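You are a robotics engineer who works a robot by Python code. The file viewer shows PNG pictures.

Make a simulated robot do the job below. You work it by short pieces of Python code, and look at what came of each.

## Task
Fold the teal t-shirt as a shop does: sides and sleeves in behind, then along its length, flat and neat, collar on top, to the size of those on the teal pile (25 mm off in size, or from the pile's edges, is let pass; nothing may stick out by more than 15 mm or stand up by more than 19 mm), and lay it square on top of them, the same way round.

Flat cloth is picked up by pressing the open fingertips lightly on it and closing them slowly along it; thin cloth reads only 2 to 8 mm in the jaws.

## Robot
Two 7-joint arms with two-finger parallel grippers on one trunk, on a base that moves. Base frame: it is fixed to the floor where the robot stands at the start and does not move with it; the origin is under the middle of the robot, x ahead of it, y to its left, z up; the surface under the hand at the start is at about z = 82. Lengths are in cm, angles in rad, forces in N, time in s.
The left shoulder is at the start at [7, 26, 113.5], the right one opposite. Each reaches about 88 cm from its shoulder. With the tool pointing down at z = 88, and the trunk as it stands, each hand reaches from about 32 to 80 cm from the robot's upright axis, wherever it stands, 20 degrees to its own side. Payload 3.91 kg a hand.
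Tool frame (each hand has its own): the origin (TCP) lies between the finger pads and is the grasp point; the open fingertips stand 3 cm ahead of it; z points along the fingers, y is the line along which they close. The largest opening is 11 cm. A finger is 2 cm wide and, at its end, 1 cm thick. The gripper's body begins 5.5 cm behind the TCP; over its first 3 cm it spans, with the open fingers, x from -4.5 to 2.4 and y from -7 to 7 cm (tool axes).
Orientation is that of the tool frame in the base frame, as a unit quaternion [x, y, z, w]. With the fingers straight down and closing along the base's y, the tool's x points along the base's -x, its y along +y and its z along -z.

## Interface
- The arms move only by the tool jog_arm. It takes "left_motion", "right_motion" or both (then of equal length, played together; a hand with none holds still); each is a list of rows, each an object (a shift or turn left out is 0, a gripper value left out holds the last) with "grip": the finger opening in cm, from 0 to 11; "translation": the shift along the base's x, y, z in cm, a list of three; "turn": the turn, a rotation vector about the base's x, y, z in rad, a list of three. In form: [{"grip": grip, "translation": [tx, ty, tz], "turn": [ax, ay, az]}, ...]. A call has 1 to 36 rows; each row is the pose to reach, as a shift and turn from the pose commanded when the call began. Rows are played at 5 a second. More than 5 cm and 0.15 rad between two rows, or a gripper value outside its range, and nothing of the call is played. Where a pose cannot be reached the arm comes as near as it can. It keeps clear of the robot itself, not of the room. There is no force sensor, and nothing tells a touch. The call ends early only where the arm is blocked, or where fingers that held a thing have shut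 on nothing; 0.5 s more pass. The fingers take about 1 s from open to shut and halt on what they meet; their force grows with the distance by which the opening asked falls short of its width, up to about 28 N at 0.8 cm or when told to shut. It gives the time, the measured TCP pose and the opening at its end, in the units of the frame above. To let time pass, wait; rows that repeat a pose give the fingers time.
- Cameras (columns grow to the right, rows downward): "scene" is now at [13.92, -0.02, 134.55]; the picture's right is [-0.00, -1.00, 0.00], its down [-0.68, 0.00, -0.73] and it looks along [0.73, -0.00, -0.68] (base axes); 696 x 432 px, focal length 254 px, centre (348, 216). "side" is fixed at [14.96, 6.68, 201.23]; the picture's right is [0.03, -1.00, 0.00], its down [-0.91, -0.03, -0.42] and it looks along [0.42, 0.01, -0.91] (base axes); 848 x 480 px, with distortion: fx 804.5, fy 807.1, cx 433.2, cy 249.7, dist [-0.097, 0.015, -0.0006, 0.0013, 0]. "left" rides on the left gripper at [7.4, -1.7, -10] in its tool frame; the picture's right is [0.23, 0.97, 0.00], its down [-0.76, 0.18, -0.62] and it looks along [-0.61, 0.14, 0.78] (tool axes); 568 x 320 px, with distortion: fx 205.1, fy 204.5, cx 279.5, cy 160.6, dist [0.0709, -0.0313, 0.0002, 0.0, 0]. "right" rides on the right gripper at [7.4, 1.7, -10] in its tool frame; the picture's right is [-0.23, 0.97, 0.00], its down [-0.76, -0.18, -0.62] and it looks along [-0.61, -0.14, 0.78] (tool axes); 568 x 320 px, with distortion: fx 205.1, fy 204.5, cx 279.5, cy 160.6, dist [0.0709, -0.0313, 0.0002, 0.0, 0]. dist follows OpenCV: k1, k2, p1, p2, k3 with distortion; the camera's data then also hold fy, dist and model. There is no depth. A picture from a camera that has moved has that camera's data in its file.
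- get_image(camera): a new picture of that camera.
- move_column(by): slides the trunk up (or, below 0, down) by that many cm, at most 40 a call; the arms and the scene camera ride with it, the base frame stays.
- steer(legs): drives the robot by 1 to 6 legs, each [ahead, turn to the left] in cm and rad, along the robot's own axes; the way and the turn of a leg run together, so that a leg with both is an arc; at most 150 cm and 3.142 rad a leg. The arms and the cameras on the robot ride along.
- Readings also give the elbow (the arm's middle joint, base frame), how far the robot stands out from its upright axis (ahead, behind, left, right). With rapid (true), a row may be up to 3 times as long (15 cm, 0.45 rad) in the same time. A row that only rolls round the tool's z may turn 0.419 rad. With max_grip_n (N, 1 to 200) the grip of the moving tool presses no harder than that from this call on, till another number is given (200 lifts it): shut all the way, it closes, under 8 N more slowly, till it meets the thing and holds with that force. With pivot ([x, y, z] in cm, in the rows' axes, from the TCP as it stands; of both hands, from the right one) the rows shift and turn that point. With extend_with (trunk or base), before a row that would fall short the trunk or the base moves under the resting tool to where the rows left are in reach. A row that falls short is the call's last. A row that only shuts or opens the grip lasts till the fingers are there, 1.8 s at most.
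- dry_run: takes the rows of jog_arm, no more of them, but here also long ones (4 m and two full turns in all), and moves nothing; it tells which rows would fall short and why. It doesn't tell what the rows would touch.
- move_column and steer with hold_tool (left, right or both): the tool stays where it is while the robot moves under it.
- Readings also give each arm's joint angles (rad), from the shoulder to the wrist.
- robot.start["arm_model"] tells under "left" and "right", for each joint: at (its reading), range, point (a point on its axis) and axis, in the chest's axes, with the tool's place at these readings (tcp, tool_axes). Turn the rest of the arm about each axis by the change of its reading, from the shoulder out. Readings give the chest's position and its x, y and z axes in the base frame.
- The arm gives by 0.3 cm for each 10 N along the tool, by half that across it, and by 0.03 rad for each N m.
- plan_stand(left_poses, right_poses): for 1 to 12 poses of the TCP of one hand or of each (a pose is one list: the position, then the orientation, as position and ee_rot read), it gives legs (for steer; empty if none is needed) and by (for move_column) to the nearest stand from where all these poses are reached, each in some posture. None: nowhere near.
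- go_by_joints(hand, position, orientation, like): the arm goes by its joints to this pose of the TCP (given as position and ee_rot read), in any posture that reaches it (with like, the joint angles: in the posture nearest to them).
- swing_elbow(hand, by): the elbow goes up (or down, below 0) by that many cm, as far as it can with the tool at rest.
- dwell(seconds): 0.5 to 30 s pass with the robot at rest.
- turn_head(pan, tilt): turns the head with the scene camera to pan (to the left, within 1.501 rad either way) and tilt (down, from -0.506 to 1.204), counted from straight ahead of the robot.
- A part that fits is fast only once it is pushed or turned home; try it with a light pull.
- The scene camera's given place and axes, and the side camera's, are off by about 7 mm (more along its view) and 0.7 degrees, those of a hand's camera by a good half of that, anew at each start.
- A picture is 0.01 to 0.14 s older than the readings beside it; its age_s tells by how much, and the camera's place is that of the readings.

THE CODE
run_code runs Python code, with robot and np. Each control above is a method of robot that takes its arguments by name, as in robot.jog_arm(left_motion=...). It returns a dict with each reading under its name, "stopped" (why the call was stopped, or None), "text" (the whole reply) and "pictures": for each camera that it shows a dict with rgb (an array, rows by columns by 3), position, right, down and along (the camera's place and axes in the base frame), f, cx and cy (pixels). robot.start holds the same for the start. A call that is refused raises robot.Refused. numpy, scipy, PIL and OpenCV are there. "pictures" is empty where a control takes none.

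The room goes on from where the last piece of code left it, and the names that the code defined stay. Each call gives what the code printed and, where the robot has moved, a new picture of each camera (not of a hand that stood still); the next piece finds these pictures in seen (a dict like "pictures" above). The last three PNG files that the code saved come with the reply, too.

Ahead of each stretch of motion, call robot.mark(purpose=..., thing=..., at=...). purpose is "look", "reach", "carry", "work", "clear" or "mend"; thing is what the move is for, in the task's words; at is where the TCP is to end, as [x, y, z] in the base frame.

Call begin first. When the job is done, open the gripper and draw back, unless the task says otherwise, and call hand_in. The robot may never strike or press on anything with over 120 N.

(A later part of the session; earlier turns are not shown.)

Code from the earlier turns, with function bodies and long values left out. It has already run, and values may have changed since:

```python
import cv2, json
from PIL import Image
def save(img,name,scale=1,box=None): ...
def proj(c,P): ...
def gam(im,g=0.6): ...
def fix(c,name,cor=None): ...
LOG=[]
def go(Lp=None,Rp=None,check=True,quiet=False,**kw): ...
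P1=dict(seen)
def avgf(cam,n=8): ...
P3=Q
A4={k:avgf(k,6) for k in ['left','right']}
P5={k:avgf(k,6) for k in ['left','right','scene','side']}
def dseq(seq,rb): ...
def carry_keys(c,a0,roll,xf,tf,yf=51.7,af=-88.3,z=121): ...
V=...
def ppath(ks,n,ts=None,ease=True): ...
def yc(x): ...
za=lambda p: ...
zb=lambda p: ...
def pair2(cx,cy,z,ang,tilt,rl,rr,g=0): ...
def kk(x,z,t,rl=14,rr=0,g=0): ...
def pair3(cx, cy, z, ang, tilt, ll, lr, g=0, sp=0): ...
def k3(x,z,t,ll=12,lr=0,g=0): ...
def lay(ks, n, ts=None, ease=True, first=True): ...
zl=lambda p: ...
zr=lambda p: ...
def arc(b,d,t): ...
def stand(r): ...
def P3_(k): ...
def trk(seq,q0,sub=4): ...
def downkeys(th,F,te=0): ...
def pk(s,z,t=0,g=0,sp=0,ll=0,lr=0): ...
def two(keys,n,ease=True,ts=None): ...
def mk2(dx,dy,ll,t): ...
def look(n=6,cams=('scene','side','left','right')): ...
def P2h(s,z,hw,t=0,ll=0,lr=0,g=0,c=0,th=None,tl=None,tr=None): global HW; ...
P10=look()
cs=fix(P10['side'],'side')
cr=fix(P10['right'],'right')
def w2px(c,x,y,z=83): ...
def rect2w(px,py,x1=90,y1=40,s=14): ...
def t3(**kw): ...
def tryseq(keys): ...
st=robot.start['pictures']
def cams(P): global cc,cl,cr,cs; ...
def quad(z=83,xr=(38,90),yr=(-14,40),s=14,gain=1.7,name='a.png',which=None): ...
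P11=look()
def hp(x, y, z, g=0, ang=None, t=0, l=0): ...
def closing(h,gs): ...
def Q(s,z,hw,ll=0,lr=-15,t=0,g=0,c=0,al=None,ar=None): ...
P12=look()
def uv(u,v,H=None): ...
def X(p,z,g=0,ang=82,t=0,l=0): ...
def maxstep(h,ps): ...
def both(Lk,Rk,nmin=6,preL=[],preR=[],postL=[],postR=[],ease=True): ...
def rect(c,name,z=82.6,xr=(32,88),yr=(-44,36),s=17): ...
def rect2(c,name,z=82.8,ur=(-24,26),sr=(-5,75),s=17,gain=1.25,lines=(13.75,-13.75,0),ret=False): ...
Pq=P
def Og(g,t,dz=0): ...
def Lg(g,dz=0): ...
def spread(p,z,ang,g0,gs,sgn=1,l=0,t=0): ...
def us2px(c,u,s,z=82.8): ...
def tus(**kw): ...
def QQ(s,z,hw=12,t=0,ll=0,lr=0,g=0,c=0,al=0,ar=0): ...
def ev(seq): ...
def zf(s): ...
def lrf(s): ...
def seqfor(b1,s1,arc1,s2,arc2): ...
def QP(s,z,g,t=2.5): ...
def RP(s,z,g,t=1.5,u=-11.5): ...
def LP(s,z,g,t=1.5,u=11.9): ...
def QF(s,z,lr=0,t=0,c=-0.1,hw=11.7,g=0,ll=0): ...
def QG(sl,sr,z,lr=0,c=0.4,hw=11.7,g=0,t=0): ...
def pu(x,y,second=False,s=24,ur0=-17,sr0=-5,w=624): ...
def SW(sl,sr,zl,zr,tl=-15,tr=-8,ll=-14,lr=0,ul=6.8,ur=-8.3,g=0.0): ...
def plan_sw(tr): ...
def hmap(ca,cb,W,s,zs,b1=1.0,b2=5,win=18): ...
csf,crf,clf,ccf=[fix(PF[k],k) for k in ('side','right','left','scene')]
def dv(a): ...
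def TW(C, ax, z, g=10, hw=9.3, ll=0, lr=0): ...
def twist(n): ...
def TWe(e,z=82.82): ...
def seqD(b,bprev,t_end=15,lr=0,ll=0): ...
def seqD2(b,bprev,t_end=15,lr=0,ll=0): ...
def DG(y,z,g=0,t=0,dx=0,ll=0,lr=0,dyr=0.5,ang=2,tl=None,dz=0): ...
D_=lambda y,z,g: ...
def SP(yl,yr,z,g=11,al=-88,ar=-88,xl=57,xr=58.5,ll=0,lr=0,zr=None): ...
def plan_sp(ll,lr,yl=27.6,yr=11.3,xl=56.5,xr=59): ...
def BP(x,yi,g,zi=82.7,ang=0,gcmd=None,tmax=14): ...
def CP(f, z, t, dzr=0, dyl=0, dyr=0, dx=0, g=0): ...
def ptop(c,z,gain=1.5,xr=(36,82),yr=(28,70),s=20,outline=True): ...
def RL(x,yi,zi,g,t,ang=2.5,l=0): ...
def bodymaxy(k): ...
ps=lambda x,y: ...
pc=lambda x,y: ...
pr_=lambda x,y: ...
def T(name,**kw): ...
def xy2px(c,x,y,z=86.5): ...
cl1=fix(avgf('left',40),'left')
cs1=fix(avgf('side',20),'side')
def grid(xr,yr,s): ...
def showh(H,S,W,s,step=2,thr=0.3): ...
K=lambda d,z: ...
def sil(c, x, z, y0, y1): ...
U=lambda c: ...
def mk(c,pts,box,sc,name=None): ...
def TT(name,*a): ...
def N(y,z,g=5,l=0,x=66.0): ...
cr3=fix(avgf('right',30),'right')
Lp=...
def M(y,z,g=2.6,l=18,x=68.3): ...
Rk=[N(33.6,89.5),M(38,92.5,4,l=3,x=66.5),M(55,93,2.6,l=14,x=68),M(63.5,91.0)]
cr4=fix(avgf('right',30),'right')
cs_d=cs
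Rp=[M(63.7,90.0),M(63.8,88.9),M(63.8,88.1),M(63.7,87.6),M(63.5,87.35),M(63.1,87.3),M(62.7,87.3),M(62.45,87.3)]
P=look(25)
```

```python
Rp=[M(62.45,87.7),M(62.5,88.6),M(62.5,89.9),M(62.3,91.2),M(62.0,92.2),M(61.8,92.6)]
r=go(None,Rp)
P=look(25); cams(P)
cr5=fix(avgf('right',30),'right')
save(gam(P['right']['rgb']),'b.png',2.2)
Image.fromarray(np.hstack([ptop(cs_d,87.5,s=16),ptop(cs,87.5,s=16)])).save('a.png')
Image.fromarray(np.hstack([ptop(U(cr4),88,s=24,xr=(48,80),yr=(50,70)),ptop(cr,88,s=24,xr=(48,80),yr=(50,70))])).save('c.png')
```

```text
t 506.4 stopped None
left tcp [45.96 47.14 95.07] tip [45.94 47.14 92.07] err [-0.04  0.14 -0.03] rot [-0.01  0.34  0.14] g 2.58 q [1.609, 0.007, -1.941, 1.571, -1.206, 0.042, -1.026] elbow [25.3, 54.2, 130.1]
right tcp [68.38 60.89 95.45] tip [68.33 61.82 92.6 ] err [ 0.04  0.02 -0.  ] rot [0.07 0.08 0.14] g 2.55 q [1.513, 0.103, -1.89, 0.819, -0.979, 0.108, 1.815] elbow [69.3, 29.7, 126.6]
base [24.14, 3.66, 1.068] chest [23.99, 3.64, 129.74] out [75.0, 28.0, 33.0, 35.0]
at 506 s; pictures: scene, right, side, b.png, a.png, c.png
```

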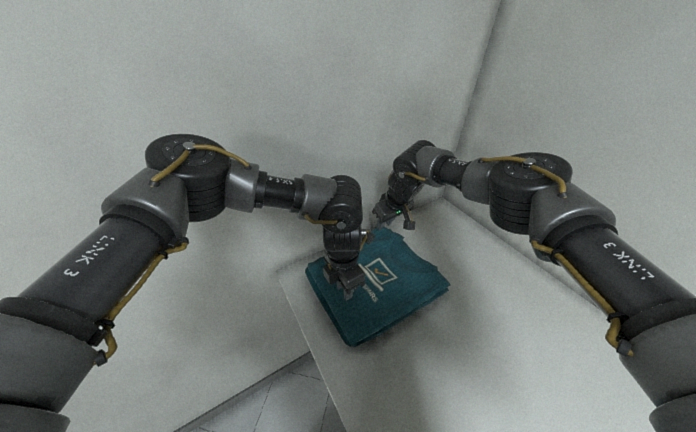

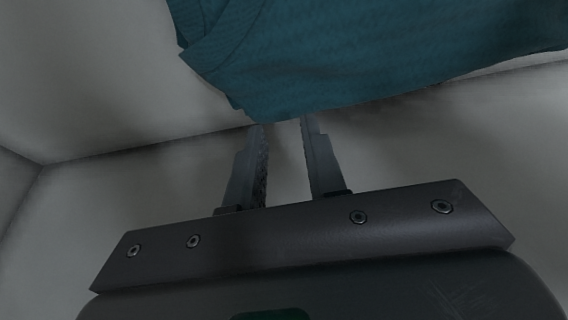

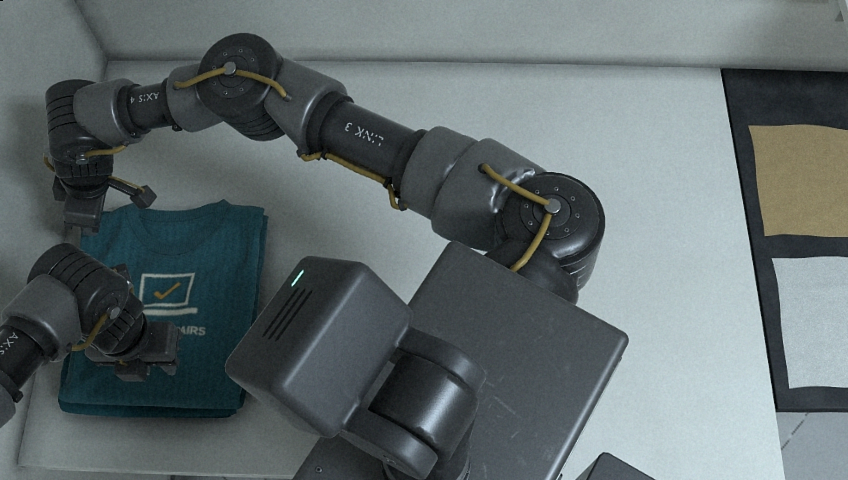

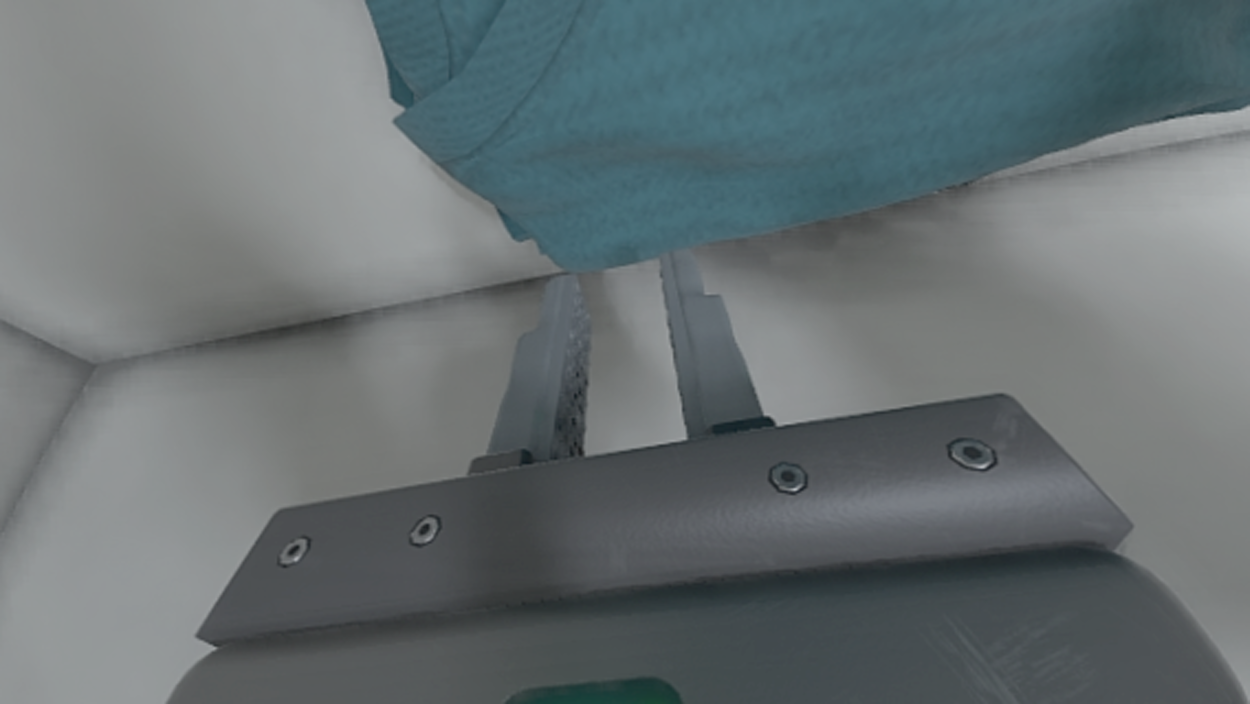

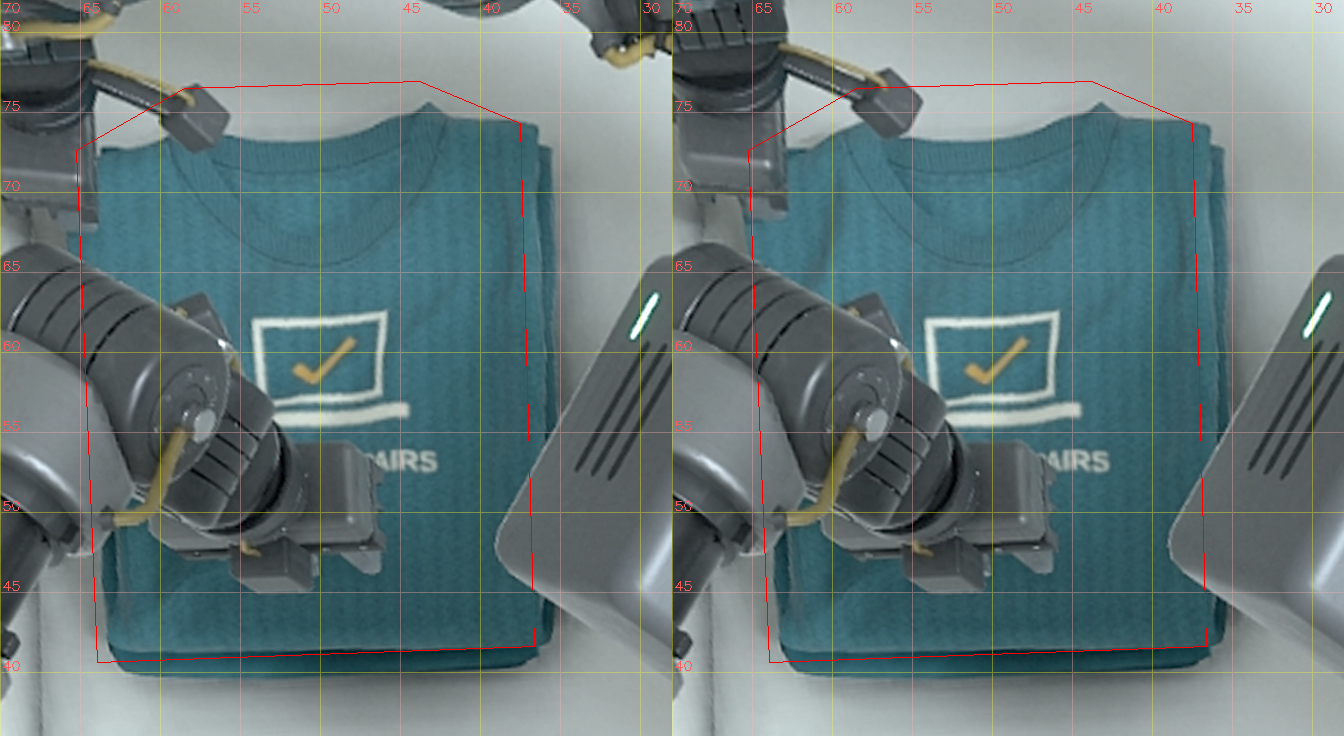

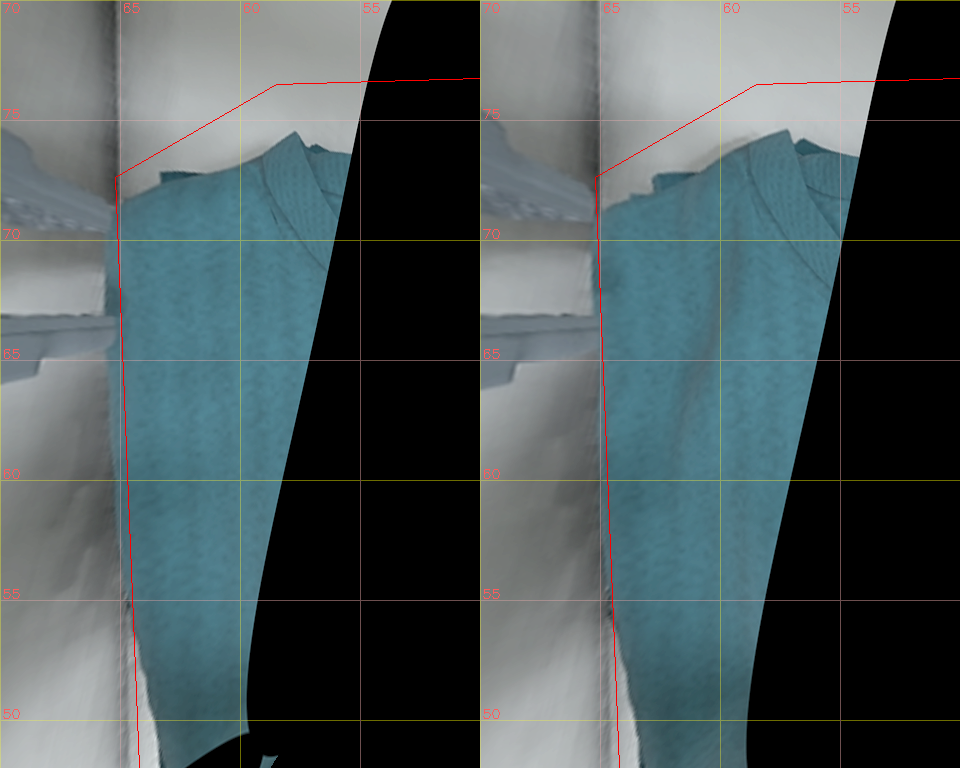

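```python
cs5=fix(avgf('side',40),'side'); cl5=fix(avgf('left',40),'left')
print(np.round(cr5['position'],1),np.round(cr4['position'],1))
s=10; zs=np.arange(85.5,91,0.1)
W=grid((48,76),(53,67),s); H,S=hmap(cr5,cs5,W,s,zs,b1=2,b2=7,win=12); showh(H,S,W,s,step=1,thr=0.3)
for x in (70,69,68,64,62,60,58,56):
    print(x,[round(float(sil(cr4,x,z,63,67.5)),2) for z in (88,88.5)],[round(float(sil(cr5,x,z,63,67.5)),2) for z in (88,88.5)])
Image.fromarray(np.hstack([ptop(U(cs5),88.5,s=24,xr=(48,80),yr=(50,70),gain=1.8),ptop(U(cr5),88.5,s=24,xr=(48,80),yr=(50,70),gain=1.8)])).save('c.png')
```

```text
[ 67.3  50.3 102.9] [ 67.3  52.  101.3]
         67    66    65    64    63    62    61    60    59    58    57    56    55    54
   76     .     .     .     .  85.5  85.5  87.1  87.3  85.5     .     .     .     .     .
   75     .     .     .     .  85.5  85.5  86.9  87.3  85.5     .     .     .     .     .
   74     .     .     .     .  85.5  85.5  86.9  87.4  89.6  86.9     .     .     .     .
   73     .     .     .     .  85.5  86.3  86.9  87.3  87.3  87.3  88.0     .     .     .
   72     .     .     .     .     .  87.2  87.4  87.5  87.6  87.7  88.2     .     .     .
   71  87.8  87.8     .     .     .  87.7  87.7  87.7  87.7  87.7  87.9     .     .     .
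   70  87.8  87.8  87.6     .     .  87.7  87.7  87.7  87.8  87.7  87.9     .     .     .
   69  87.7  87.8  87.7  87.4  87.5  87.6  87.7  87.8  87.9  87.9  87.9     .     .     .
   68  87.7  87.8  87.9  87.8  87.7  87.7  87.7  87.8  88.0  88.2  88.6  90.8     .     .
   67  87.8     .     .     .  87.8  87.8  87.8  87.9  88.1  88.3  90.9  90.9     .     .
   66     .     .     .     .  87.5  87.9  88.0  88.1  88.3  90.9  90.9  90.9     .     .
   65     .     .     .     .  87.1  88.2  88.4  88.6  88.8  90.9  90.9  85.5  85.5     .
   64     .     .     .     .     .     .  88.7  89.0  90.7  90.9  90.9  85.5  85.5  85.8
   63     .     .     .     .     .     .     .  90.3  90.7  90.9  90.9  85.5  85.5  86.3
   62     .     .     .     .     .     .     .     .  90.9     .     .     .  85.8  87.0
   61     .     .     .     .     .     .     .     .     .     .     .     .     .     .
   60     .     .     .     .     .     .     .     .     .     .     .     .     .     .
   59  88.6  88.6     .     .     .     .     .     .     .     .     .     .     .     .
   58  88.7     .     .     .     .     .     .     .     .     .     .     .     .     .
   57  88.7     .     .  90.2  90.4  90.4     .     .     .     .     .     .     .     .
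   56  88.7     .  90.0  90.3  90.3  90.3     .     .     .     .     .     .     .     .
   55  90.9  90.9  90.8  90.3  90.2  90.2     .     .     .     .     .     .     .     .
   54  90.9  90.9  90.9  90.9  90.2  90.2     .     .     .     .     .     .     .     .
   53  86.5  86.5     .     .     .  90.3     .  85.5  85.5  85.9  86.4     .     .     .
   52  86.6     .     .     .  85.5  85.6  85.7  85.7  86.2  86.9  87.8  88.9     .     .
   51     .     .     .     .  85.6  85.7  85.8  86.4  88.9  88.9  89.2  89.2     .     .
   50  86.9     .  87.5     .     .  86.1  86.1     .  88.6  88.9  89.2  89.2     .     .
   49  87.1  87.1  87.5  87.6  87.7  86.3     .     .     .     .     .     .     .     .
70 [65.48, 64.98] [65.52, 64.92]
69 [65.64, 65.14] [65.38, 64.88]
68 [65.64, 65.12] [65.38, 64.86]
64 [65.24, 65.12] [64.78, 64.32]
62 [65.26, 64.78] [64.92, 64.4]
60 [67.16, 64.88] [66.72, 66.26]
58 [66.5, 64.44] [64.76, 64.28]
56 [64.9, 64.44] [66.1, 64.12]
at 506 s; pictures: c.png
```

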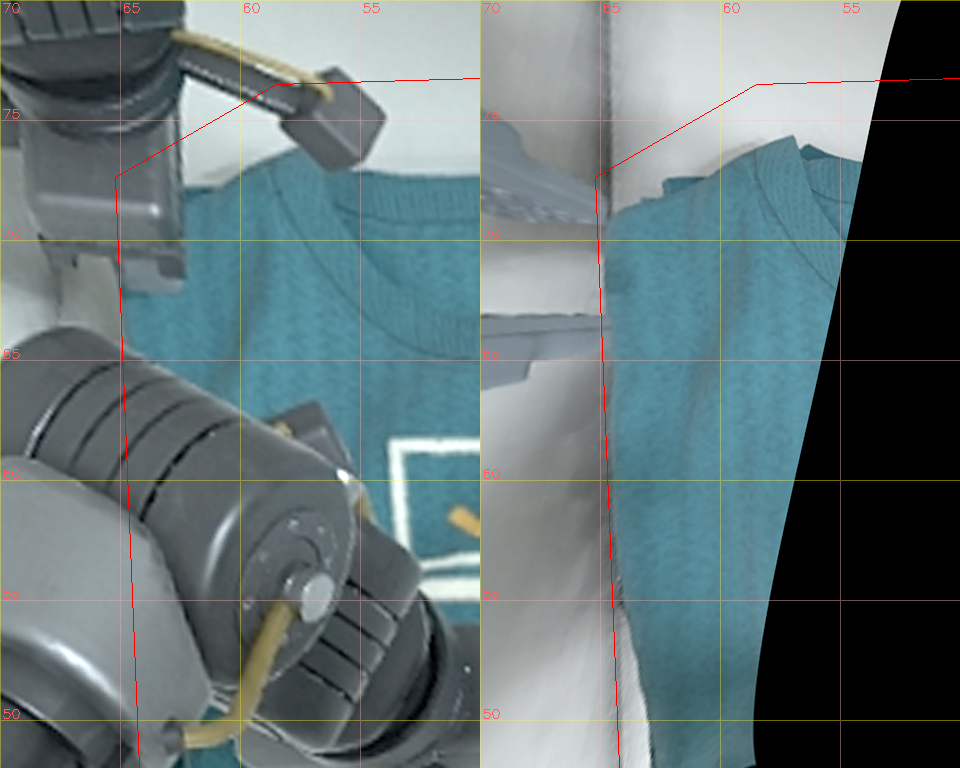

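```python
print(len(LOG))
for i,q in enumerate(LOG):
    for h in ('left','right'):
        c=q['pictures'].get(h)
        if c is None: continue
        cf=fix(c,h); vis=[]
        for p in ((45,36.7,84),(58,37,84),(70,37.3,84),(45,64.2,84),(58,64.7,84),(70,65.1,84)):
            d=np.array(p)-cf['position']
            u=proj(cf,np.array([p]))[0]
            vis.append(int(d@cf['along']>3 and np.linalg.norm(d)<45 and 5<u[0]<563 and 5<u[1]<190 and (d@cf['along'])/np.linalg.norm(d)>0.5))
        if sum(vis)>=2: print(i,q['t'],h,np.round(cf['position'],1),vis)
```

```text
110
at 506 s; pictures: none, as the robot has not moved
```

```python
print([ (i,q['t'],list(q['pictures'].keys())) for i,q in list(enumerate(LOG))[::12]])
def iscam(v): return isinstance(v,dict) and 'rgb' in v and 'position' in v
L=[]
for k,v in list(globals().items()):
    if iscam(v): L.append((k,v))
    elif isinstance(v,dict):
        for k2,v2 in v.items():
            if iscam(v2): L.append((k+'.'+str(k2),v2))
            elif isinstance(v2,dict):
                for k3,v3 in v2.items():
                    if iscam(v3): L.append((k+'.'+str(k2)+'.'+str(k3),v3))
for k,v in L: print(k,np.round(v['position'],0),v['rgb'].shape[:2],end=' | ')
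```

```text
[(0, 4.3, []), (12, 47.2, []), (24, 114.6, []), (36, 182.4, []), (48, 232.2, []), (60, 297.5, []), (72, 354.5, []), (84, 413.4, []), (96, 478.1, []), (108, 504.7, [])]
seen.scene [ 31.  16. 151.] (432, 696) | seen.right [ 67.  51. 103.] (320, 568) | seen.left [ 53.  49. 105.] (320, 568) | seen.side [ 15.   7. 201.] (480, 848) | P0.scene [ 31.  16. 150.] (432, 696) | P0.side [ 15.   7. 201.] (480, 848) | P0.left [ 54.  58. 107.] (320, 568) | P0.right [ 75.  56. 105.] (320, 568) | sd [ 15.   7. 201.] (480, 848) | sc [ 14.  -0. 135.] (432, 696) | P1.scene [ 14.  -0. 135.] (432, 696) | P1.right [ 59. -31.  97.] (320, 568) | P1.left [53. 30. 98.] (320, 568) | P1.side [ 15.   7. 201.] (480, 848) | G.left [ 41.  55. 100.] (320, 568) | G.right [39. 30. 99.] (320, 568) | G.scene [ 28.  14. 161.] (432, 696) | G.side [ 15.   7. 201.] (480, 848) | Q1.left [37. 30. 94.] (320, 568) | Q1.right [ 41. -31.  96.] (320, 568) | P2.scene [ 14.  -0. 135.] (432, 696) | P2.left [ 40.  30. 103.] (320, 568) | P2.right [ 45. -31. 103.] (320, 568) | P2.side [ 15.   7. 201.] (480, 848) | P3.scene [ 28.   0. 135.] (432, 696) | P3.left [ 54.  30. 103.] (320, 568) | P3.right [ 59. -31. 103.] (320, 568) | P3.side [ 15.   7. 201.] (480, 848) | A3.right [ 59. -31. 103.] (320, 568) | A3.scene [ 28.   0. 135.] (432, 696) | A4.left [72. 31. 98.] (320, 568) | A4.right [ 76. -31.  97.] (320, 568) | P.scene [ 31.  16. 151.] (432, 696) | P.side [ 15.   7. 201.] (480, 848) | P.left [ 53.  49. 105.] (320, 568) | P.right [ 67.  51. 103.] (320, 568) | P5.left [ 68.  31. 104.] (320, 568) | P5.right [ 73. -31. 104.] (320, 568) | P5.scene [ 28.   0. 134.] (432, 696) | P5.side [ 15.   7. 201.] (480, 848) | cam [ 15.   7. 201.] (480, 848) | V.side [ 15.   7. 201.] (480, 848) | V.sc0 [ 14.  -0. 135.] (432, 696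) | V.sc5 [ 28.  -0. 135.] (432, 696) | V.left0 [ 49.  21. 118.] (320, 568) | V.right [ 68.  33. 134.] (320, 568) | cb [ 63.  25. 105.] (320, 568) | P6.left [ 50.  53. 110.] (320, 568) | P6.right [ 48.  31. 110.] (320, 568) | P6.scene [ 28.  14. 160.] (432, 696) | P6.side [ 15.   7. 201.] (480, 848) | P7.left [ 41.  55. 100.] (320, 568) | P7.right [39. 30. 99.] (320, 568) | P7.scene [ 28.  14. 161.] (432, 696) | P7.side [ 15.   7. 201.] (480, 848) | P8.scene [ 28.  14. 161.] (432, 696) | P8.side [ 15.   7. 201.] (480, 848) | P8.left [ 41.  55. 100.] (320, 568) | P8.right [39. 30. 99.] (320, 568) | P9.scene [ 30.   6. 160.] (432, 696) | P9.side [ 15.   7. 201.] (480, 848) | P9.left [55.  0. 98.] (320, 568) | P9.right [80. -7. 98.] (320, 568) | cs [ 15.   7. 201.] (480, 848) | cc [ 31.  15. 151.] (432, 696) | cr [ 67.  50. 103.] (320, 568) | cl [ 53.  49. 105.] (320, 568) | P10.scene [ 30.   6. 160.] (432, 696) | P10.side [ 15.   7. 201.] (480, 848) | P10.left [ 58.  27. 108.] (320, 568) | P10.right [ 81.  20. 110.] (320, 568) | c9 [56.  0. 98.] (320, 568) | st.scene [ 14.  -0. 135.] (432, 696) | st.right [ 28. -13. 124.] (320, 568) | st.left [ 49.  21. 118.] (320, 568) | st.side [ 15.   7. 201.] (480, 848) | P11.scene [ 28.  -3. 150.] (432, 696) | P11.side [ 15.   7. 201.] (480, 848) | P11.left [ 54.  20. 106.] (320, 568) | P11.right [ 76.  10. 107.] (320, 568) | P12.scene [ 20. -19. 150.] (432, 696) | P12.side [ 15.   7. 201.] (480, 848) | P12.left [ 55.   9. 111.] (320, 568) | P12.right [ 64. -37. 113.] (320, 568) | Pp.scene [ 29. -17. 150.] (432, 696) | Pp.side [ 15.   7. 201.] (480, 848) | Pp.left [50. 36. 95.] (320, 568) | Pp.right [ 53. -24.  95.] (320, 568) | Pq.scene [ 29. -17. 150.] (432, 696) | Pq.side [ 15.   7. 201.] (480, 848) | Pq.left [ 69.  35. 101.] (320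, 568) | Pq.right [ 68. -17. 105.] (320, 568) | PF.scene [ 33.  -2. 150.] (432, 696) | PF.side [ 15.   7. 201.] (480, 848) | PF.left [ 63.  25. 106.] (320, 568) | PF.right [ 82.  21. 105.] (320, 568) | csf [ 15.   7. 201.] (480, 848) | crf [ 82.  21. 105.] (320, 568) | clf [ 63.  25. 105.] (320, 568) | ccf [ 33.  -3. 150.] (432, 696) | cr0 [ 75.  56. 106.] (320, 568) | cl0 [ 54.  58. 107.] (320, 568) | cr1 [ 73.  41. 105.] (320, 568) | cl1 [ 53.  49. 105.] (320, 568) | cs1 [ 15.   7. 201.] (480, 848) | cs_a [ 15.   7. 201.] (480, 848) | cs_b [ 15.   7. 201.] (480, 848) | cr_b [ 73.  39. 100.] (320, 568) | cr2 [ 74.  40. 106.] (320, 568) | cl2 [ 52.  43. 105.] (320, 568) | cs2 [ 15.   7. 201.] (480, 848) | cc2 [ 31.  15. 151.] (432, 696) | cr3 [65. 26. 98.] (320, 568) | cs_c [ 15.   7. 201.] (480, 848) | cr4 [ 67.  52. 101.] (320, 568) | cs_d [ 15.   7. 201.] (480, 848) | cr5 [ 67.  50. 103.] (320, 568) | cs5 [ 15.   7. 201.] (480, 848) | cl5 [ 53.  49. 105.] (320, 568) |
at 506 s; pictures: none, as the robot has not moved
```

```python
views={'side':fix(P5['side'],'side'),'sideF':csf,'P5L':fix(P5['left'],'left'),'A4L':fix(A4['left'],'left'),'P3L':fix(P3['left'],'left'),'P1L':fix(P1['left'],'left'),'PqL':fix(Pq['left'],'left'),'clf':clf,'P10L':fix(P10['left'],'left'),'Vr':fix(V['right'],'right'),'sc0':fix(P1['scene'],'scene'),'ccf':ccf}
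ims=[]
for k,c in views.items():
    im=np.ascontiguousarray(ptop(U(c),84.5,s=8)); cv2.putText(im,k,(120,30),0,0.7,(255,255,0),2); ims.append(im)
Image.fromarray(np.vstack([np.hstack(ims[i:i+4]) for i in (0,4,8)])).save('a.png')
```

```text
at 506 s; pictures: a.png
```

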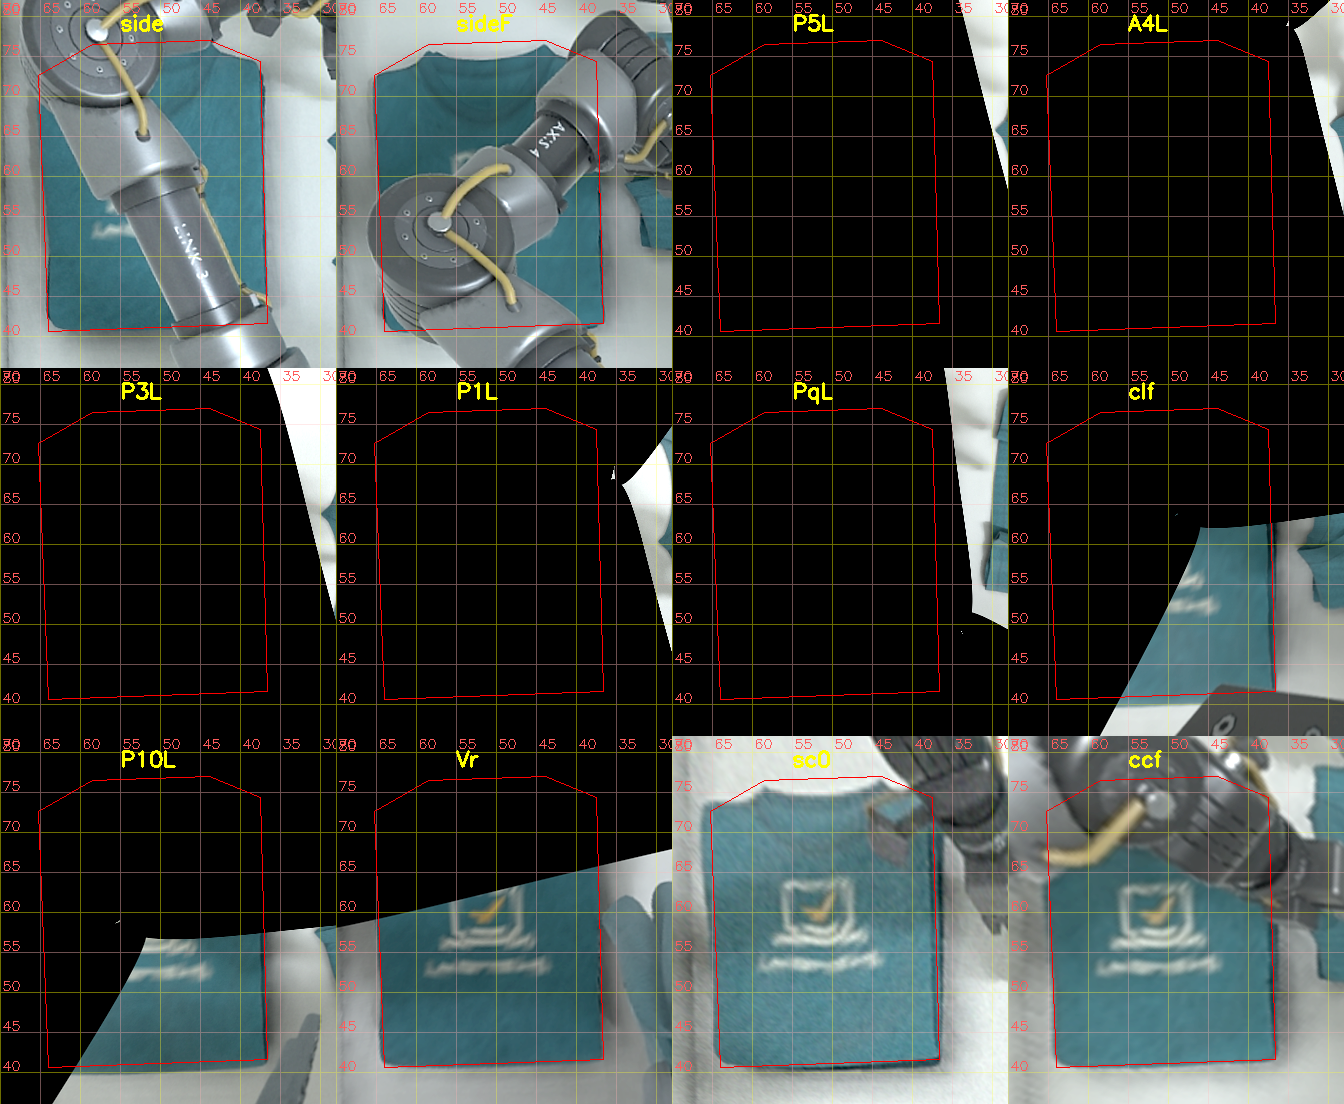

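```python
vs={'s11':fix(P11['side'],'side'),'s12':fix(P12['side'],'side'),'sq':fix(Pq['side'],'side'),'sF':csf,'s0':fix(st['side'],'side'),'Vr':views['Vr'],'clf':clf,'P10L':views['P10L'],'l0':fix(V['left0'],'left'),'11L':fix(P11['left'],'left')}
ims=[]
for k,c in vs.items():
    im=np.ascontiguousarray(ptop(U(c),84.5,s=8)); cv2.putText(im,k,(120,30),0,0.7,(255,255,0),2); ims.append(im)
ims+= [ims[0]*0]*2
Image.fromarray(np.vstack([np.hstack(ims[i:i+4]) for i in (0,4,8)])).save('a.png')
for k in vs:
    c=vs[k]; print(k,np.round(c['position'],1))
    print('  L85 ',[round(float(sil(c,x,85,62,67.5)),1) for x in (44,48,52,56,60,64,68,71)])
    print('  R82.5',[round(float(sil(c,x,82.5,39.5,34.5)),1) for x in (44,48,52,56,60,64,68,71)])
```

```text
s11 [ 15.2   7.1 201.2]
  L85  [64.7, 65.4, 63.8, 64.1, 64.7, 64.9, 65.1, 65.2]
  R82.5 [37.0, 37.2, 36.2, 34.6, 37.3, 37.7, 37.4, 37.4]
s12 [ 15.2   7.1 201.2]
  L85  [64.0, 63.8, 63.8, 64.1, 64.7, 64.9, 65.1, 65.1]
  R82.5 [37.0, 37.9, 37.8, 38.2, 39.3, 38.9, 37.9, 34.8]
sq [ 15.2   7.1 201.2]
  L85  [64.0, 63.8, 63.8, 64.1, 64.7, 64.9, 65.1, 65.1]
  R82.5 [37.0, 38.0, 38.4, 36.2, 35.3, 35.4, 37.4, 37.5]
sF [ 15.2   7.1 201.2]
  L85  [64.0, 63.9, 65.8, 65.1, 64.7, 64.9, 65.1, 65.1]
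  R82.5 [37.0, 37.2, 37.3, 37.4, 37.5, 38.5, 37.8, 37.8]
s0 [ 15.2   7.1 201.2]
  L85  [64.2, 66.1, 62.2, 65.4, 65.7, 64.9, 65.1, 65.2]
  R82.5 [37.0, 37.2, 37.3, 37.4, 37.5, 37.5, 37.2, 39.2]
Vr [ 68.4  33.6 134.6]
  L85  [64.3, 64.2, 64.2, 64.5, 62.0, 62.0, 62.0, 62.0]
  R82.5 [37.0, 37.1, 37.1, 35.6, 37.3, 37.4, 39.5, 39.5]
clf [ 63.1  25.3 105.5]
  L85  [62.0, 62.0, 62.0, 62.0, 62.0, 62.0, 62.0, 62.0]
  R82.5 [37.7, 38.0, 37.6, 37.6, 37.5, 39.5, 39.5, 39.5]
P10L [ 58.   26.8 108. ]
  L85  [62.0, 62.0, 62.0, 62.0, 62.0, 62.0, 62.0, 62.0]
  R82.5 [37.7, 37.8, 37.8, 38.0, 39.5, 39.5, 39.5, 39.5]
l0 [ 49.1  20.6 117.9]
  L85  [62.0, 64.1, 64.2, 64.4, 65.0, 65.1, 65.5, 65.1]
  R82.5 [39.5, 37.6, 37.7, 37.5, 37.4, 37.5, 37.4, 37.5]
11L [ 54.2  20.4 105.8]
  L85  [62.0, 62.0, 62.0, 62.0, 62.0, 62.0, 62.0, 62.0]
  R82.5 [37.8, 37.7, 34.6, 39.5, 39.5, 39.5, 39.5, 39.5]
at 506 s; pictures: a.png
```

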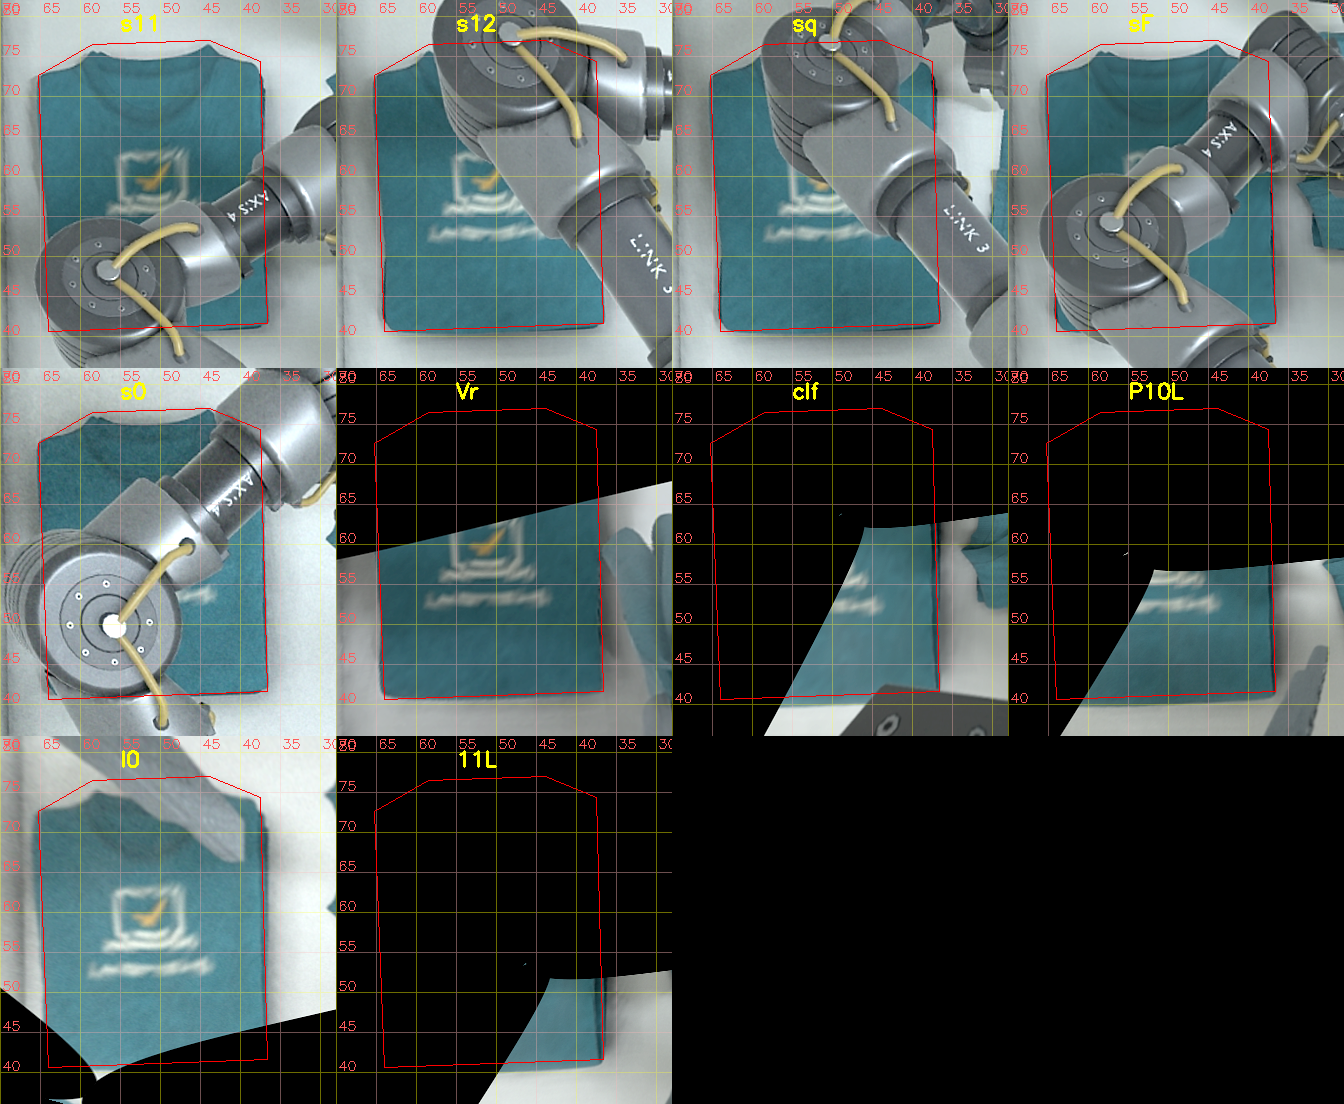

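```python
cs5=fix(avgf('side',80),'side'); cl5=fix(avgf('left',60),'left')
s=10; zs=np.arange(86,90.5,0.1)
W=grid((40,58),(34,66),s); H,S=hmap(cl5,cs5,W,s,zs,b1=2,b2=7,win=12); showh(H,S,W,s,step=2,thr=0.3)
Image.fromarray(np.hstack([ptop(U(cl5),88.3,s=20,xr=(38,60),yr=(33,66),gain=1.8),ptop(U(cs5),88.3,s=20,xr=(38,60),yr=(33,66),gain=1.8)])).save('c.png')
Image.fromarray(np.hstack([ptop(U(cl1),88.3,s=20,xr=(38,60),yr=(33,66),gain=1.8),ptop(U(cs1),88.3,s=20,xr=(38,60),yr=(33,66),gain=1.8)])).save('b.png')
```

```text
66    64    62    60    58    56    54    52    50    48    46    44    42    40    38    36
   58     .     .     .     .     .     .     .     .     .     .     .     .     .     .     .     .
   56     .     .     .     .     .     .     .     .     .  87.6  87.1  86.7     .     .     .     .
   54     .     .     .     .     .     .     .     .  88.4  88.4  88.0  87.6     .     .     .  88.6
   52     .     .     .     .  87.4     .     .     .     .     .  88.1  87.9  87.6  89.2  89.3  89.1
   50     .     .     .     .  86.9     .     .     .     .     .     .  87.7  87.6  89.3  89.7  89.8
   48  86.7     .     .  87.4  88.3     .     .     .     .     .     .  87.7  87.7  88.0  90.4     .
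   46  86.6  88.1  88.2  88.4  88.7  88.6     .     .     .     .     .  87.7  87.9  88.1  90.4     .
   44  89.4  88.0  88.2  88.6  88.7  88.7  88.5  88.4     .     .  87.8     .  86.1  88.2     .     .
   42  86.3  87.7     .     .  88.7  88.7  88.6  88.3     .     .  88.3     .     .  88.7  89.4  87.6
at 506 s; pictures: c.png, b.png
```

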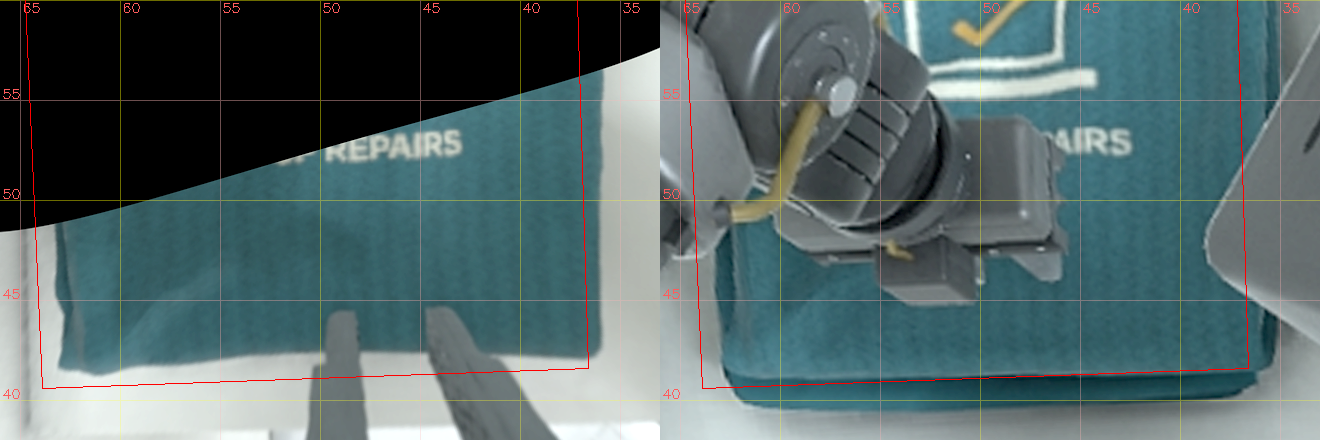

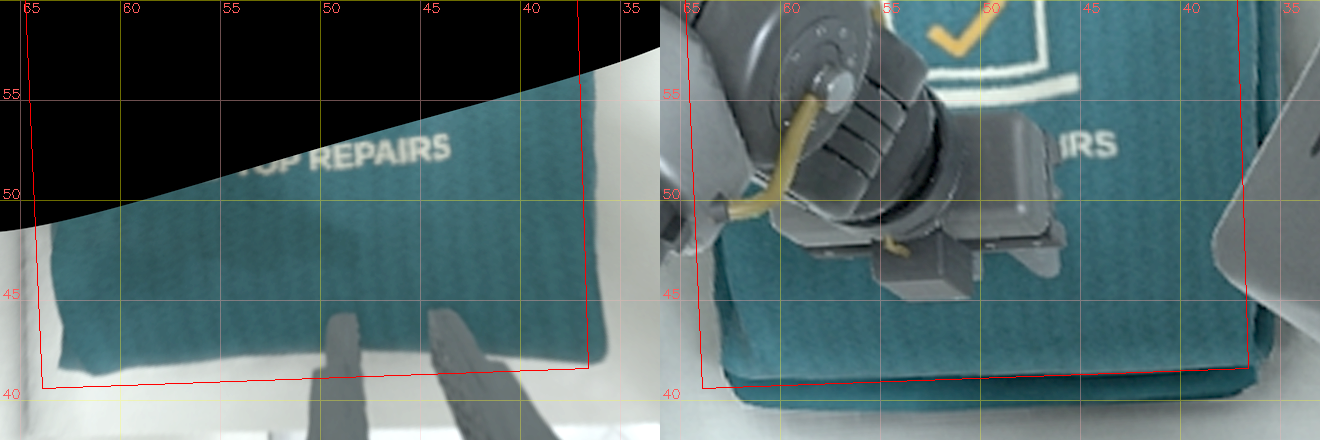

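```python
robot.mark(purpose='work',thing='teal t-shirt: pat it flat',at=[61.5,61.2,90.2])
Lq=lambda x,y,z,g=2.6,t=0: hp(x,y,z,g,ang=2.5,t=t)
Lk=[Lq(44.6,41.5,91.0),Lq(44.2,40.0,89.0),Lq(44.2,39.9,87.15)]
Rk=[M(62.4,91.0,4.5,x=62.3),M(62.5,89.0,5,x=61.5),M(62.2,87.3,5,x=61.5)]
Lp,Rp=both(Lk,Rk,nmin=9,postL=[Lq(44.2,39.9,87.1)]*2,postR=[M(61.9,87.2,5,x=61.5),M(61.7,87.2,5,x=61.5)])
r=go(Lp,Rp)
P=look(20); cams(P)
Image.fromarray(np.vstack([cv2.resize(gam(P[h]['rgb']),None,fx=2,fy=2,interpolation=cv2.INTER_CUBIC) for h in ['left','right']])).save('b.png')
```

```text
t 509.1 stopped None
left tcp [44.18 40.01 90.1 ] tip [44.16 40.   87.1 ] err [-0.02  0.11  0.  ] rot [-0.12  0.34  0.14] g 2.58 q [1.494, -0.049, -1.965, 1.705, -1.197, -0.124, -0.843] elbow [26.9, 52.8, 125.7]
right tcp [61.59 60.78 90.12] tip [61.54 61.71 87.27] err [0.05 0.01 0.07] rot [0.14 0.17 0.07] g 5.0 q [1.421, 0.023, -1.894, 0.859, -0.925, -0.007, 1.911] elbow [66.4, 30.8, 123.1]
base [24.14, 3.66, 1.068] chest [23.96, 3.62, 129.74] out [72.0, 28.0, 32.0, 32.0]
at 509 s; pictures: scene, right, left, side, b.png
```

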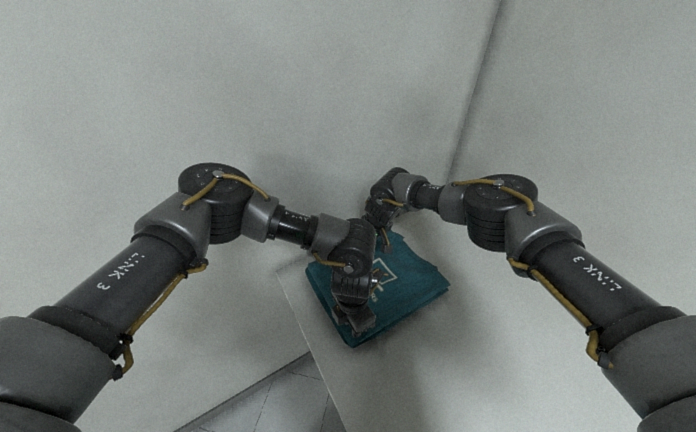

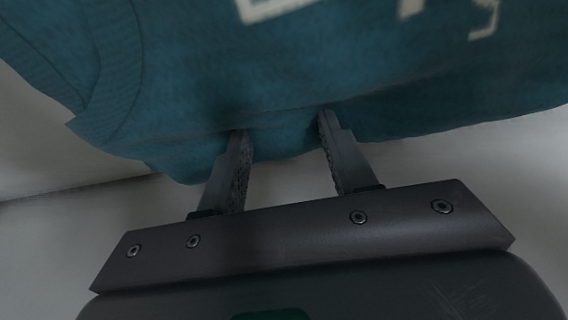

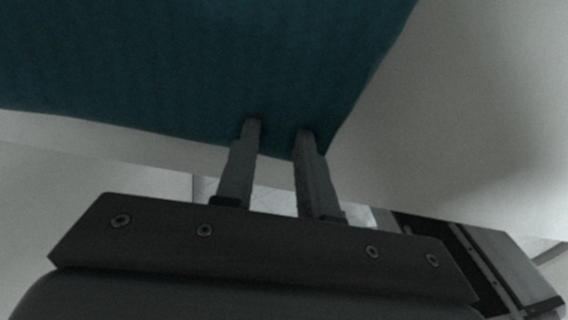

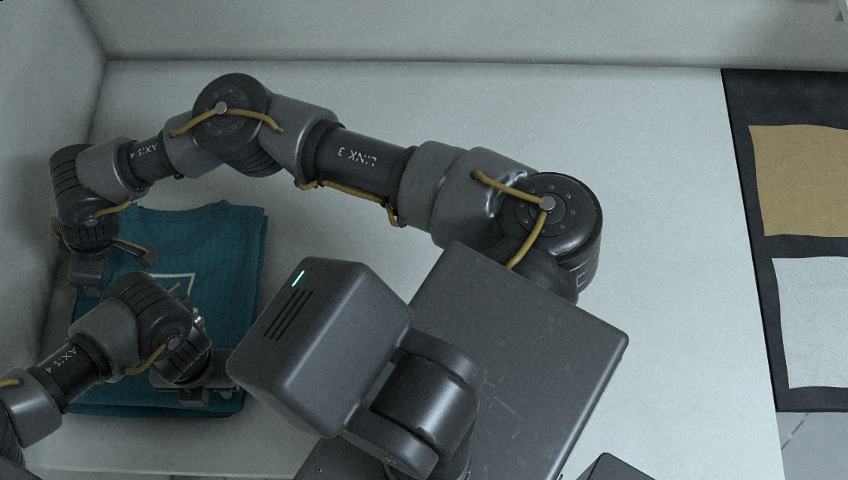

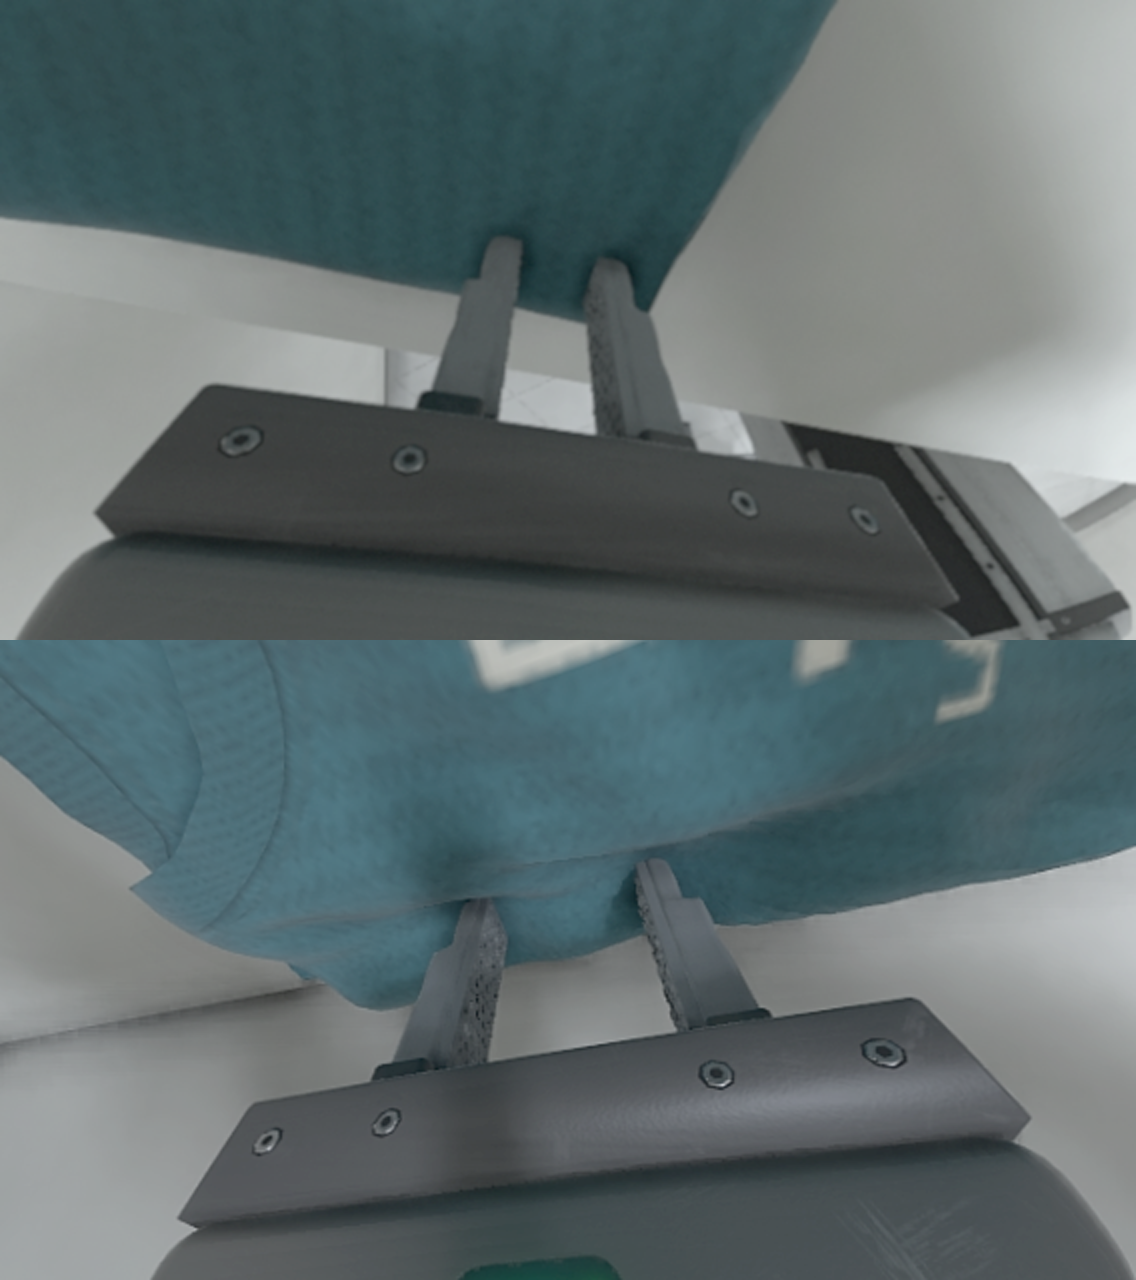

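```python
Lk=[Lq(44.2,39.9,89.0),Lq(44.6,42,92.0)]
Rk=[M(61.7,89.2,5,x=61.5),M(59.5,92.0,5,x=61.8,l=15),M(55,92.5,5,x=62,l=10)]
Lp,Rp=both(Lk,Rk,nmin=8)
r=go(Lp,Rp)
P=look(20); cams(P)
cr6=fix(avgf('right',40),'right'); cs6=fix(avgf('side',60),'side'); cl6=fix(avgf('left',40),'left')
Image.fromarray(np.vstack([cv2.resize(gam(P[h]['rgb']),None,fx=2,fy=2,interpolation=cv2.INTER_CUBIC) for h in ['left','right']])).save('b.png')
Image.fromarray(np.hstack([ptop(U(cs6),88,s=16),ptop(U(cr6),88,s=16)])).save('a.png')
s=10; zs=np.arange(86,90.5,0.1)
W=grid((46,76),(45,67),s); H,S=hmap(cr6,cs6,W,s,zs,b1=2,b2=7,win=12); showh(H,S,W,s,step=2,thr=0.3)
```

```text
t 511.5 stopped None
left tcp [44.59 42.21 94.95] tip [44.57 42.21 91.95] err [-0.01  0.21 -0.05] rot [-0.01  0.34  0.14] g 2.58 q [1.585, -0.012, -1.906, 1.73, -1.241, -0.035, -0.855] elbow [25.9, 53.8, 129.4]
right tcp [62.02 54.53 95.41] tip [61.99 55.05 92.46] err [-0.    0.05 -0.04] rot [ 0.06  0.11 -0.05] g 5.0 q [1.534, 0.15, -1.841, 1.185, -1.145, -0.014, 2.075] elbow [70.9, 28.8, 127.7]
base [24.14, 3.66, 1.068] chest [23.98, 3.68, 129.89] out [67.0, 28.0, 32.0, 36.0]
         67    65    63    61    59    57    55    53    51    49    47
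   76  87.3     .     .     .  86.2  86.4  87.0  87.3  87.3  87.2  87.9
   74     .     .     .     .     .  86.6  87.7  87.9  87.9  87.9  89.9
   72     .     .     .     .     .     .  87.9  88.0  88.0  88.0     .
   70     .     .     .     .     .     .     .     .  88.6  89.0  88.9
   68  87.8  88.1     .     .     .  86.0  86.0  86.0  88.4  90.4  90.4
   66  87.9  88.1     .     .     .  86.1  86.5  86.0  86.1     .     .
   64     .  88.1     .     .     .     .  87.4  87.7  87.6     .     .
   62     .     .     .     .     .     .  88.1  88.1  88.1     .     .
   60  89.1  90.4     .     .     .     .     .     .     .  86.0  87.1
   58  90.4     .     .     .     .     .     .  86.5     .     .  88.2
   56     .     .     .     .     .     .     .     .     .     .     .
   54  86.8     .     .     .     .     .     .     .  88.6  86.0     .
   52     .     .     .     .     .     .     .     .     .  90.4     .
   50     .     .     .     .     .     .     .     .     .     .     .
   48  87.6  86.3     .     .  90.2     .     .     .     .     .     .
at 512 s; pictures: scene, right, left, side, b.png, a.png
```

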